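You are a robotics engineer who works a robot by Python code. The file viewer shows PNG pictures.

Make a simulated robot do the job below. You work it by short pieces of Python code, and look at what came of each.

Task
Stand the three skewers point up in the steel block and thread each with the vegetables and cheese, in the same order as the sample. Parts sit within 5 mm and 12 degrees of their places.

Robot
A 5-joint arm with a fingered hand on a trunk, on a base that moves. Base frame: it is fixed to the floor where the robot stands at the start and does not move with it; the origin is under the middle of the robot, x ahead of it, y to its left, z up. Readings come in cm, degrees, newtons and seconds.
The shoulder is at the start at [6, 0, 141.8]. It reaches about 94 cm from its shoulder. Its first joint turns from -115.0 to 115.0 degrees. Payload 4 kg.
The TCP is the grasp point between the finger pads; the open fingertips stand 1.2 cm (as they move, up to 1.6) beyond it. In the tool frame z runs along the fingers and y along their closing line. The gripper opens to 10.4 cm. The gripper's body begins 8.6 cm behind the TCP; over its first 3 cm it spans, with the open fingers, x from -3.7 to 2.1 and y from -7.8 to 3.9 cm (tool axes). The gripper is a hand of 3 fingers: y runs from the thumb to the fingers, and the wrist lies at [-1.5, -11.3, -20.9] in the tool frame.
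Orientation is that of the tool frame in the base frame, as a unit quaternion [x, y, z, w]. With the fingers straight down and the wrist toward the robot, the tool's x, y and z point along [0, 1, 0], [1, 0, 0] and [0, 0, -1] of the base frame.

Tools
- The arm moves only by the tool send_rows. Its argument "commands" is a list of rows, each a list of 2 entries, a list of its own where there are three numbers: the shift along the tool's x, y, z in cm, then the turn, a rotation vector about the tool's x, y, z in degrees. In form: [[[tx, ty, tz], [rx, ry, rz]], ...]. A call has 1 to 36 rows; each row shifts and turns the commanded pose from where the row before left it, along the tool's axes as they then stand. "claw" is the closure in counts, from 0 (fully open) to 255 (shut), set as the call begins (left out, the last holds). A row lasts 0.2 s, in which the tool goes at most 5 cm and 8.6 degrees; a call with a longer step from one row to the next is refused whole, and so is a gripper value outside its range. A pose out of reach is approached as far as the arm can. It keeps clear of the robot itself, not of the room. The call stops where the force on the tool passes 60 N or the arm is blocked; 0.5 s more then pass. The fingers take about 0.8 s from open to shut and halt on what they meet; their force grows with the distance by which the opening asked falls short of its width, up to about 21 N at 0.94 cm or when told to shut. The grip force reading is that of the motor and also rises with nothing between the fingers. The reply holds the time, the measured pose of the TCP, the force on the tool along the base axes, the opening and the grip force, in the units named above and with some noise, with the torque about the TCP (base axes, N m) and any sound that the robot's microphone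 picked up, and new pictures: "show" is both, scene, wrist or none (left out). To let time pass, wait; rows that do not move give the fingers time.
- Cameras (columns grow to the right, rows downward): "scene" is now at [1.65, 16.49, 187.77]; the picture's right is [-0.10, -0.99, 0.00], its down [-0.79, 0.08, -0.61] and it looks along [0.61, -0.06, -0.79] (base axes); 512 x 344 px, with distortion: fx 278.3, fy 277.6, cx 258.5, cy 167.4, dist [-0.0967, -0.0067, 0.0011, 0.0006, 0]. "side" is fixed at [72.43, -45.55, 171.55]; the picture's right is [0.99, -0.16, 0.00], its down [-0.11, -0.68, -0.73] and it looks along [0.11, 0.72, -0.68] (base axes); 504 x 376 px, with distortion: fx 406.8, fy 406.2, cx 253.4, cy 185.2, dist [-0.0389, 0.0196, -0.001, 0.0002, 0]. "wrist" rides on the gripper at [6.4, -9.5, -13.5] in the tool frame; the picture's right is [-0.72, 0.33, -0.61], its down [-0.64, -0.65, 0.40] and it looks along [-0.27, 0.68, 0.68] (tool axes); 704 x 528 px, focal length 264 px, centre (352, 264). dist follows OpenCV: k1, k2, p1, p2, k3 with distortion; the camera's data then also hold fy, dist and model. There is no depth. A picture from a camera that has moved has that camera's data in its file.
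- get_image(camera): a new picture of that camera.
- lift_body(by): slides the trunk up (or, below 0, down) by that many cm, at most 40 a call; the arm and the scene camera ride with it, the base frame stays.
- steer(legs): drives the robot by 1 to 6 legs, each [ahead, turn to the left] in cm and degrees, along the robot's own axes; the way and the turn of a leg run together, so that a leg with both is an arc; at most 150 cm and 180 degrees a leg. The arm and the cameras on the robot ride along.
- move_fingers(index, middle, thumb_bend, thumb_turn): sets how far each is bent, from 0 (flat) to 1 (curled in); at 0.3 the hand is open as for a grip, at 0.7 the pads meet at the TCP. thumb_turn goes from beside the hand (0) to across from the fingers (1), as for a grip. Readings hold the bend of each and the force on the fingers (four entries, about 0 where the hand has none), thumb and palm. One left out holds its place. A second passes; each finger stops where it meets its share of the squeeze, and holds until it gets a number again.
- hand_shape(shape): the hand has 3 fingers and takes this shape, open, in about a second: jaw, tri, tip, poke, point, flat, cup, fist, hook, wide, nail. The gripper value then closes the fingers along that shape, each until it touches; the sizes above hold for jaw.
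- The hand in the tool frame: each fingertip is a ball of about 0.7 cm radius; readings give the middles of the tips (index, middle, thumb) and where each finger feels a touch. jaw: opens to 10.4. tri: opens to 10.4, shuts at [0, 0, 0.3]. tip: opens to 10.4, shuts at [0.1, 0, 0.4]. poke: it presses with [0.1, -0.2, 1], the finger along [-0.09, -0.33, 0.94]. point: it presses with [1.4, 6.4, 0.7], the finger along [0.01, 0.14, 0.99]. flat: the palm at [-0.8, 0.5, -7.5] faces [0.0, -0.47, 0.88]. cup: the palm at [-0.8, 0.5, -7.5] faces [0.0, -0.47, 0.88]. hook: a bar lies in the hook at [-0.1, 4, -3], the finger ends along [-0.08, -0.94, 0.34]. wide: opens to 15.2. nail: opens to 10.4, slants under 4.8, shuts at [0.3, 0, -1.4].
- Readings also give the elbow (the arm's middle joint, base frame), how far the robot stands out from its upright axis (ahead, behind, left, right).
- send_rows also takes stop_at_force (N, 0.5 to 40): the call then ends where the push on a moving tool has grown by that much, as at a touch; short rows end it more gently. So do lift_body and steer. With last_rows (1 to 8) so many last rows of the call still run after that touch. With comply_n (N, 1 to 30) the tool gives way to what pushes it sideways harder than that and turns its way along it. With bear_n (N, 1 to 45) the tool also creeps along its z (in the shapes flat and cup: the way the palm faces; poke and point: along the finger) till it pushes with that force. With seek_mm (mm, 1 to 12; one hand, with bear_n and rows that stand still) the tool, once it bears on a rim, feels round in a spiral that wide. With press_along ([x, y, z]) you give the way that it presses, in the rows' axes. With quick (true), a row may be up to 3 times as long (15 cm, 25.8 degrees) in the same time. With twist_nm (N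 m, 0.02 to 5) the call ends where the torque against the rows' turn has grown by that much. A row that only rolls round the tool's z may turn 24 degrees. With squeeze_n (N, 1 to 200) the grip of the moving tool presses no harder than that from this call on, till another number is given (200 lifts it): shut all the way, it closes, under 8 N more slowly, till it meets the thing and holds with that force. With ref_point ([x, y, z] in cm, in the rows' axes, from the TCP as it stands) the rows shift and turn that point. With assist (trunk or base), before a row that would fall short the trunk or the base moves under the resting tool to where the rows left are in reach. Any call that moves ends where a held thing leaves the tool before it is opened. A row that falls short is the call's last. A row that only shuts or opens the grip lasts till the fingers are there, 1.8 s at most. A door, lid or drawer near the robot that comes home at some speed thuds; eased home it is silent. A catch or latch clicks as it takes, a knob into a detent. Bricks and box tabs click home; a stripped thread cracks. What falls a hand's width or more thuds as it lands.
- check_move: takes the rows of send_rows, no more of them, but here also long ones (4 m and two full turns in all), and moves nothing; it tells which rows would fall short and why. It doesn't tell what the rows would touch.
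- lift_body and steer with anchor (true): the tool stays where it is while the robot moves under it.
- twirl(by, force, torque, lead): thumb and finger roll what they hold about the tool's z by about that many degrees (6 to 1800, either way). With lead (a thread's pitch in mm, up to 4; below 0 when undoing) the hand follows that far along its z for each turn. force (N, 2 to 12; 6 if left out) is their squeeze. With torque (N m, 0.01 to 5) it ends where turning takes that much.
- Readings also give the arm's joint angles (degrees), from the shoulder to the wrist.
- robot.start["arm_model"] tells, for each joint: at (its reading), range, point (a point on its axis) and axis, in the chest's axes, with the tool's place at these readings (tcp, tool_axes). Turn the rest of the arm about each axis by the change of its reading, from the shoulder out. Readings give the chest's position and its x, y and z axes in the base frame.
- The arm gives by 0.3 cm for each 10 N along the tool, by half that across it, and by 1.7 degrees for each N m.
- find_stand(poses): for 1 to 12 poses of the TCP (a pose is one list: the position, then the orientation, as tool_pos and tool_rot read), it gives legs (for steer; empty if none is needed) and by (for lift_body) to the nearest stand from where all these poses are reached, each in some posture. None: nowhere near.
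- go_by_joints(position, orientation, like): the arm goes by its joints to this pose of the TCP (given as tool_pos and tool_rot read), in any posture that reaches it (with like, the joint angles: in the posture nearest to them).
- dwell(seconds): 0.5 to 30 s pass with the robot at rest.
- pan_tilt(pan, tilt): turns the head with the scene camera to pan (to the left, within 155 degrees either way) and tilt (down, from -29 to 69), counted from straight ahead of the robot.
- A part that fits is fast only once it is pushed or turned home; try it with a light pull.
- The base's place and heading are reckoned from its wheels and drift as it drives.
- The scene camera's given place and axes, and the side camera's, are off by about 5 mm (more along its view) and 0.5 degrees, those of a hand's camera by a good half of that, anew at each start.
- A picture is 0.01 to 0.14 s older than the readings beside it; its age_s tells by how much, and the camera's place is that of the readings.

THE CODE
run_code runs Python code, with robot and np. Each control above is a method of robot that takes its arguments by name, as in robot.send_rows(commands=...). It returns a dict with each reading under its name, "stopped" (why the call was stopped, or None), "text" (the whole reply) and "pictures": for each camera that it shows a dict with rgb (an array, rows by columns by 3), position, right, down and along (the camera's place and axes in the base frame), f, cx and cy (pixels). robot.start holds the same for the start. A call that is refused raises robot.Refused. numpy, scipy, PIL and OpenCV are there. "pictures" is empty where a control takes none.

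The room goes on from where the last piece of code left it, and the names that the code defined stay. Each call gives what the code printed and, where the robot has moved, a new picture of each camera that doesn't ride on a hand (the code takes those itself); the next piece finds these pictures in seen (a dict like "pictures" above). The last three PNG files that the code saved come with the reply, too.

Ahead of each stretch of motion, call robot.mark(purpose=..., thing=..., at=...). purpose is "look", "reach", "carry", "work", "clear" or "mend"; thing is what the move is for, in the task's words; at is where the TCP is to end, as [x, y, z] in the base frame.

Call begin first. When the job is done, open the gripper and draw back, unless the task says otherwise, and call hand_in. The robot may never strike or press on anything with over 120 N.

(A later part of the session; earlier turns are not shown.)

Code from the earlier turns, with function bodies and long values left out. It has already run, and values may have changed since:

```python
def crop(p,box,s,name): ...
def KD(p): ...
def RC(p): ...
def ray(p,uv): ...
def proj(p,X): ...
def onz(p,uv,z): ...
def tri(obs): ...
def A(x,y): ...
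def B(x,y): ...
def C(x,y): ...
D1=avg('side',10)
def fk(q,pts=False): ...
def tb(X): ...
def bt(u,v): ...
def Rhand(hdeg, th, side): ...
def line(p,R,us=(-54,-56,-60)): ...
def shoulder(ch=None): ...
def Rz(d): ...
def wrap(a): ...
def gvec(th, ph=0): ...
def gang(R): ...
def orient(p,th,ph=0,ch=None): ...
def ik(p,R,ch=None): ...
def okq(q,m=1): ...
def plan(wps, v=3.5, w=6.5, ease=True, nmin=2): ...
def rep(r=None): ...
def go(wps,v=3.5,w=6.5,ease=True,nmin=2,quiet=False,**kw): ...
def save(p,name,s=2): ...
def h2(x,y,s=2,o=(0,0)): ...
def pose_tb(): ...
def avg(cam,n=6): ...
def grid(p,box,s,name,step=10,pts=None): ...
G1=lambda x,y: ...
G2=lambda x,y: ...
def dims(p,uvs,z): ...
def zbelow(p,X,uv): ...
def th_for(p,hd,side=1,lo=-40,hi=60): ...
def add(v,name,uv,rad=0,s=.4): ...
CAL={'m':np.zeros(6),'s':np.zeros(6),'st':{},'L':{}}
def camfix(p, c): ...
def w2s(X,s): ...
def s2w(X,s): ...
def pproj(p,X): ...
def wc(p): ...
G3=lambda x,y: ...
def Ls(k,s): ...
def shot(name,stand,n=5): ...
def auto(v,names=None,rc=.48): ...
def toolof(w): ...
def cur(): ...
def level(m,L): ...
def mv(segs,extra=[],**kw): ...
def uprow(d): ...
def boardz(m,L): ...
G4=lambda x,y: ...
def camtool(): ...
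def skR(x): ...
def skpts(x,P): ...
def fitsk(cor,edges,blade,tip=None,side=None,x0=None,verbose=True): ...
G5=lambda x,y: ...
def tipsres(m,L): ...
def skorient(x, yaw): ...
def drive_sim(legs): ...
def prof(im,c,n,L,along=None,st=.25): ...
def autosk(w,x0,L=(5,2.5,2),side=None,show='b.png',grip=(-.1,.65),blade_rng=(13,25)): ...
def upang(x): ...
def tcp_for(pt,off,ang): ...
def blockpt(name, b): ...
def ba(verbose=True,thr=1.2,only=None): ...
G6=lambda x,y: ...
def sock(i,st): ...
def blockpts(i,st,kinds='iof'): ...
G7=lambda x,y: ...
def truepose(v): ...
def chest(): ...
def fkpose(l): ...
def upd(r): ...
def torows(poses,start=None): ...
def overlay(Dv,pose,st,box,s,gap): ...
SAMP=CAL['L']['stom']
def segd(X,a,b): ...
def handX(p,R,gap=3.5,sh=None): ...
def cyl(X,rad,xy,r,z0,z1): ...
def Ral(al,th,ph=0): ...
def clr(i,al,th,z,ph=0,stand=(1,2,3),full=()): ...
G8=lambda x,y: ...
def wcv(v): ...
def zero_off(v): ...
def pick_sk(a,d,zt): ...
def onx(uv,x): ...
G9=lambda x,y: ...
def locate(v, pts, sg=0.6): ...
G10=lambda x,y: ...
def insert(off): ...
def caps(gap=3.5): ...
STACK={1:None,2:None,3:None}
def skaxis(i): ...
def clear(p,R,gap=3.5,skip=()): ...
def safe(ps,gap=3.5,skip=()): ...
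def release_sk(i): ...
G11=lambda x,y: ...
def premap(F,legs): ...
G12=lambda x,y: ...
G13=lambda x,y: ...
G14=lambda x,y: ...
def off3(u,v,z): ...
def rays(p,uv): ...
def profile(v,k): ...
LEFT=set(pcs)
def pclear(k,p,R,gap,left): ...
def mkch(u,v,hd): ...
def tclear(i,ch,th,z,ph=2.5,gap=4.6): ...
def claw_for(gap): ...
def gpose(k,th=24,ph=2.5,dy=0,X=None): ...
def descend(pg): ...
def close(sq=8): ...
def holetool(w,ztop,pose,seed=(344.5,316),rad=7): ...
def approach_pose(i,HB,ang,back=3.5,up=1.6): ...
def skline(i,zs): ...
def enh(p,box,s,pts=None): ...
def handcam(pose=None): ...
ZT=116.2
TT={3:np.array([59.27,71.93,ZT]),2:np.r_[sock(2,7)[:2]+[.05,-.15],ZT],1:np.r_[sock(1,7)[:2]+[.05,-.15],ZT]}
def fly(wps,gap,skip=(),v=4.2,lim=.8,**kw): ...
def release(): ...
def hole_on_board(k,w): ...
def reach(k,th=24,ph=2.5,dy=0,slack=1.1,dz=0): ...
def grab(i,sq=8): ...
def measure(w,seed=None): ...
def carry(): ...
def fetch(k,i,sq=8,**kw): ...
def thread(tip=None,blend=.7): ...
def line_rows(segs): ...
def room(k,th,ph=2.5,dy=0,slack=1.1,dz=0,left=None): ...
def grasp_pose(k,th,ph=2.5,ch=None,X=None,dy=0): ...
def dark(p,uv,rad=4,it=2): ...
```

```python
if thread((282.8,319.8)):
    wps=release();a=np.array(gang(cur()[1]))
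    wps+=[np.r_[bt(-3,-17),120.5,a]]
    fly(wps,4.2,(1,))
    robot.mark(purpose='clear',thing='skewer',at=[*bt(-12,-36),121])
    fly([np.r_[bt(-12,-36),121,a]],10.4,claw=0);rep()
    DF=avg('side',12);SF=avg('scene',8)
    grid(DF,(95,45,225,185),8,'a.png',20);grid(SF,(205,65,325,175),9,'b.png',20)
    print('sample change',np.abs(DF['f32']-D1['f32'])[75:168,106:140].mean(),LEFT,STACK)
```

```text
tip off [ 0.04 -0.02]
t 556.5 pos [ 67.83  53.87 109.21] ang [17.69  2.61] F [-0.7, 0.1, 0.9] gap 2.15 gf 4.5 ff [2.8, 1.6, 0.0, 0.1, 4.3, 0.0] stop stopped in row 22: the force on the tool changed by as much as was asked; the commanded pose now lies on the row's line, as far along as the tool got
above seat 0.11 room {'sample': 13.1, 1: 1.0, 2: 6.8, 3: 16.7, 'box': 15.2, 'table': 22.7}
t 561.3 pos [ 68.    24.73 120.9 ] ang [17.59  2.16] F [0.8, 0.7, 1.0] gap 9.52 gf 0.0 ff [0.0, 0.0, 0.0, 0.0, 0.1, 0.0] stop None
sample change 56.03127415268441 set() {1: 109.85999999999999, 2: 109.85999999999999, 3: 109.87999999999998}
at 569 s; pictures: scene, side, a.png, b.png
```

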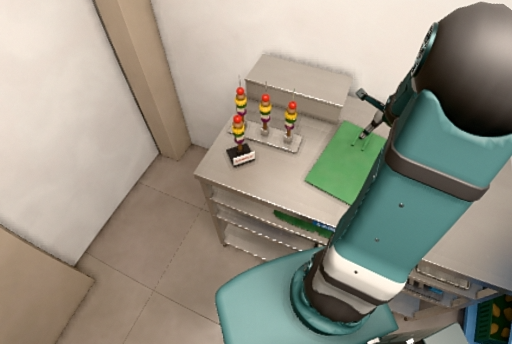

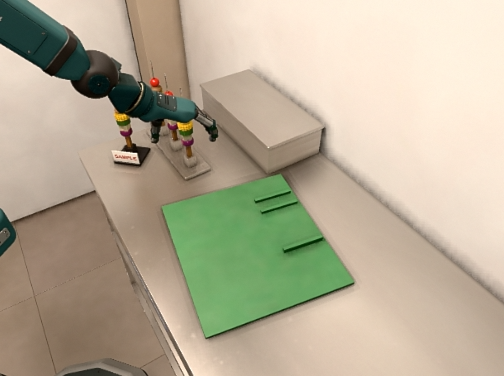

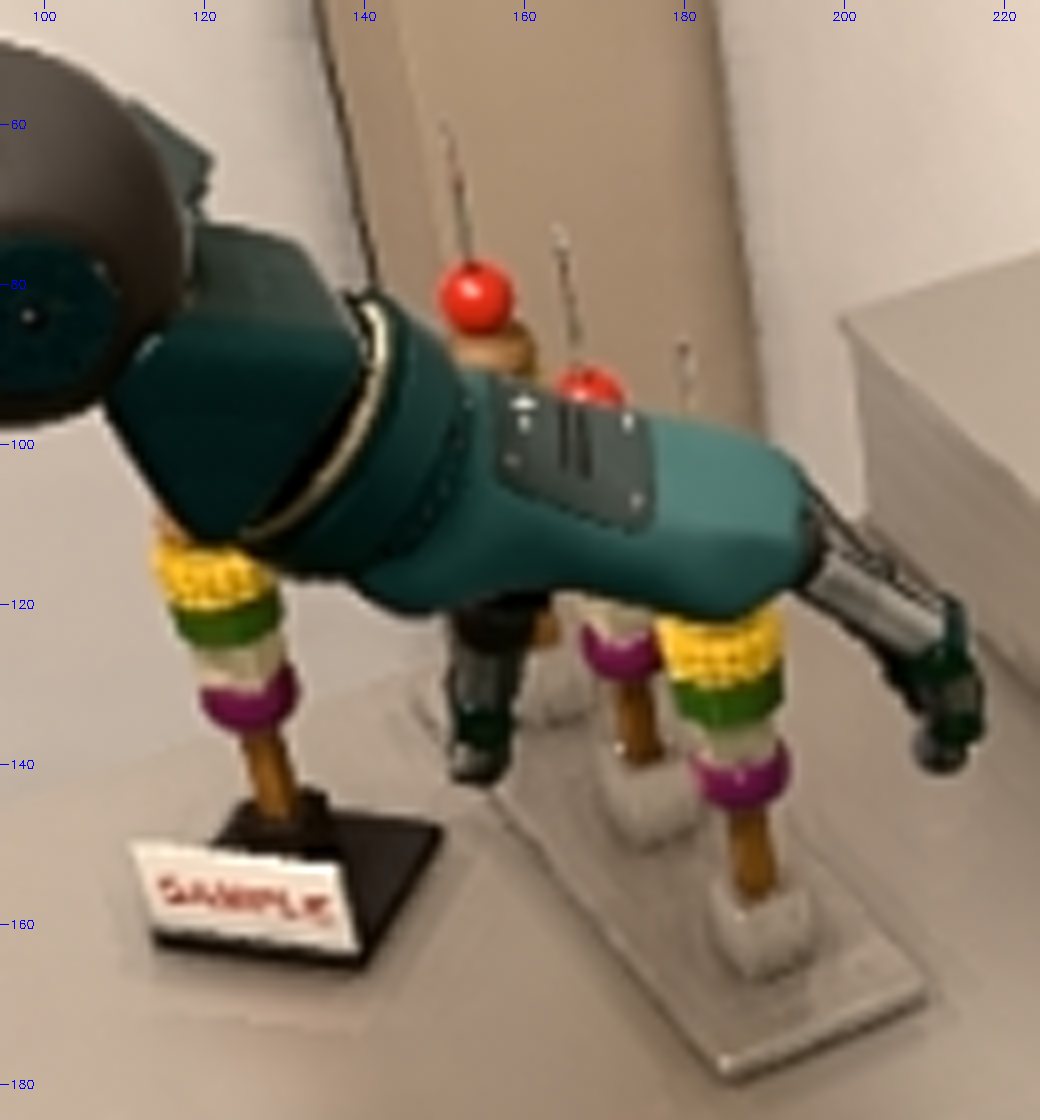

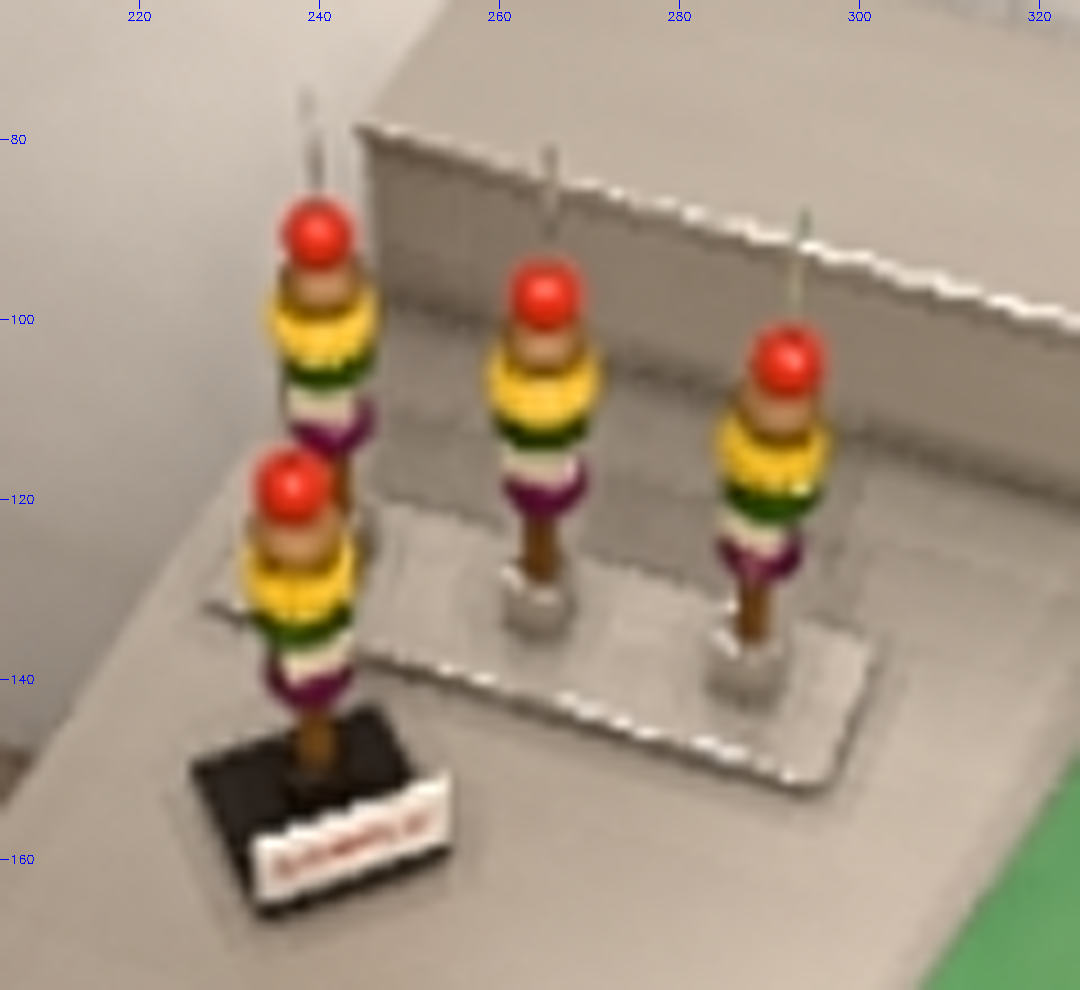

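```python
ct=camtool()
for i,cs,a in((3,[(330.4,292.4),(368.9,306.9),(318.9,325.4)],(22.9,2.35)),(2,[(333.6,290.1),(369.9,307.1),(318.4,321.6)],(23.2,2.65)),(1,[(337.1,289.4),(371.9,308.1),(318.6,317.1)],(23.05,3.4))):
    p=np.r_[TT[i][:2],101];R=orient(p,*a);c=handcam((p,R));X=np.array([onz(c,u,101.62) for u in cs]);e=[X[1]-X[0],X[2]-X[0]]
    print(i,[round(float(np.linalg.norm(x)),2) for x in e],[round(float((np.degrees(np.arctan2(x[1],x[0]))-CAL['B'][3]+.1+45)%90-45),1) for x in e])
Dc=camfix(DF,CAL['s'])
for i,ut,uo in((3,(149.9,59.5),(153.9,81.6)),(2,(164.3,72.8),None),(1,(180,87.3),None)):
    s=blockpt('B%dc'%i,CAL['B']);print(i,'tip px',ut,'upright',proj(Dc,np.r_[s[:2],ZT]),zbelow(Dc,s,uo) if uo else '')
Sx=SF;print([ (zbelow(Sx,sock(i,7),h2(*u,9,(205,65)))).round(2) for i,u in((3,(318,235)),(2,(545,296)),(1,(788,361)))],zbelow(Sx,w2s(SAMP,CAL['st'][7]),h2(292,487,9,(205,65))))
WF=avg('wrist',6);save(WF,'a.png')
```

```text
3 [2.67, 2.53] [15.3, 15.9]
2 [2.61, 2.6] [2.4, 3.4]
1 [2.58, 2.53] [-9.0, -10.7]
3 tip px (149.9, 59.5) upright [149.95  58.91] 108.63730328690238
2 tip px (164.3, 72.8) upright [164.06  72.19] 
1 tip px (180, 87.3) upright [179.81  87.  ] 
[np.float64(111.31), np.float64(111.31), np.float64(111.29)] 111.3405800239025
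at 572 s; pictures: a.png
```

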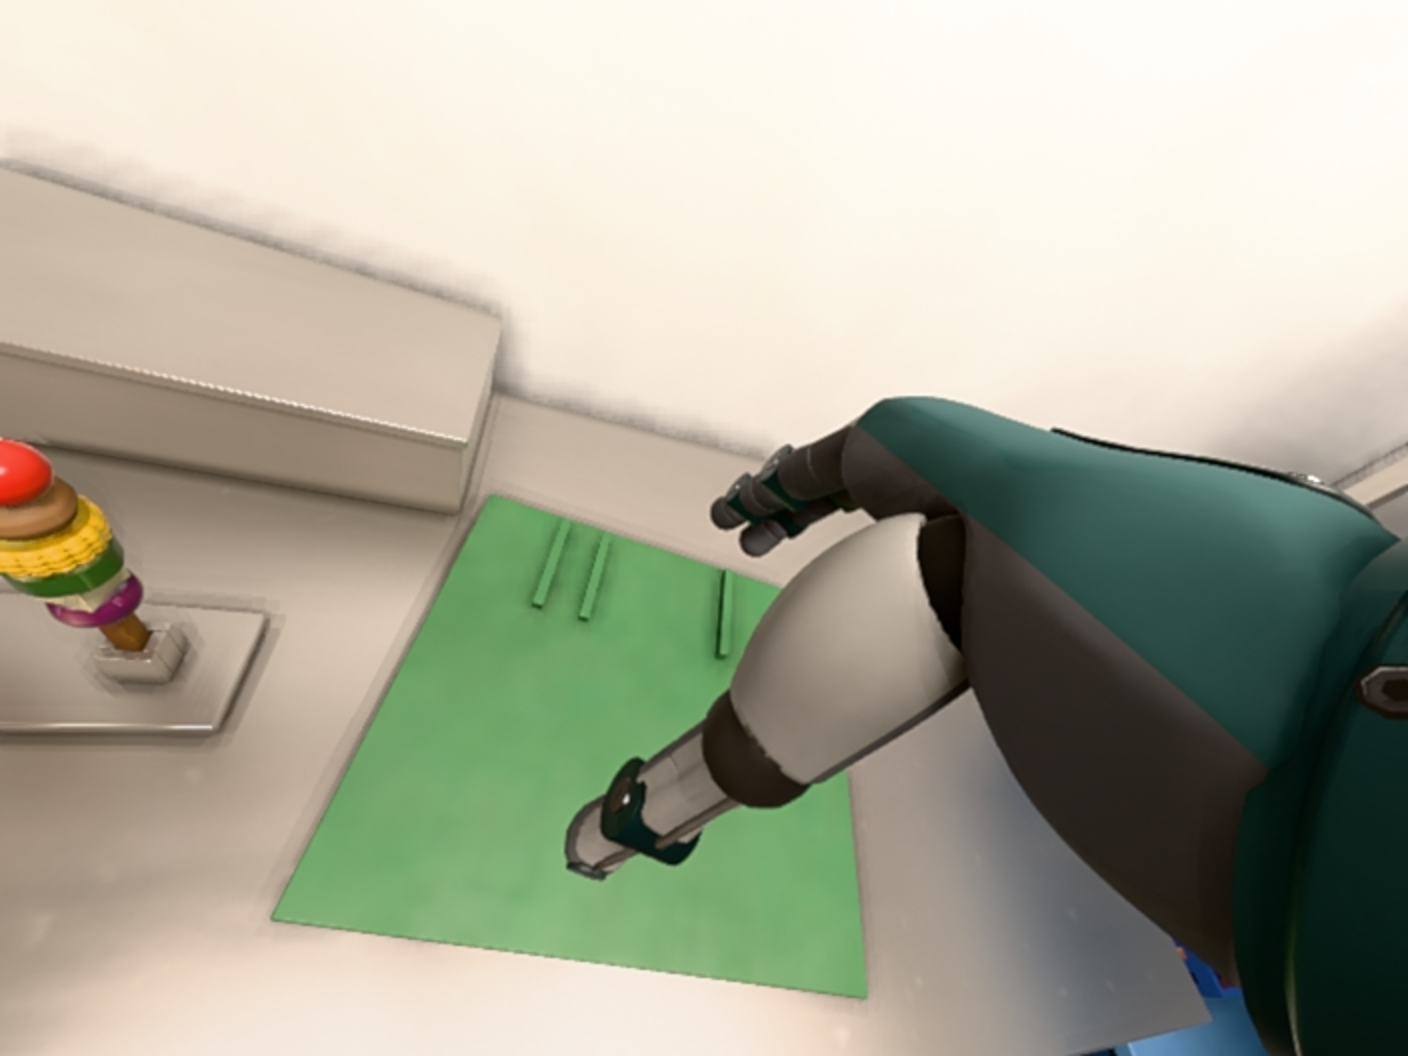

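Request:
hand_in()

```text
Handed in.
```

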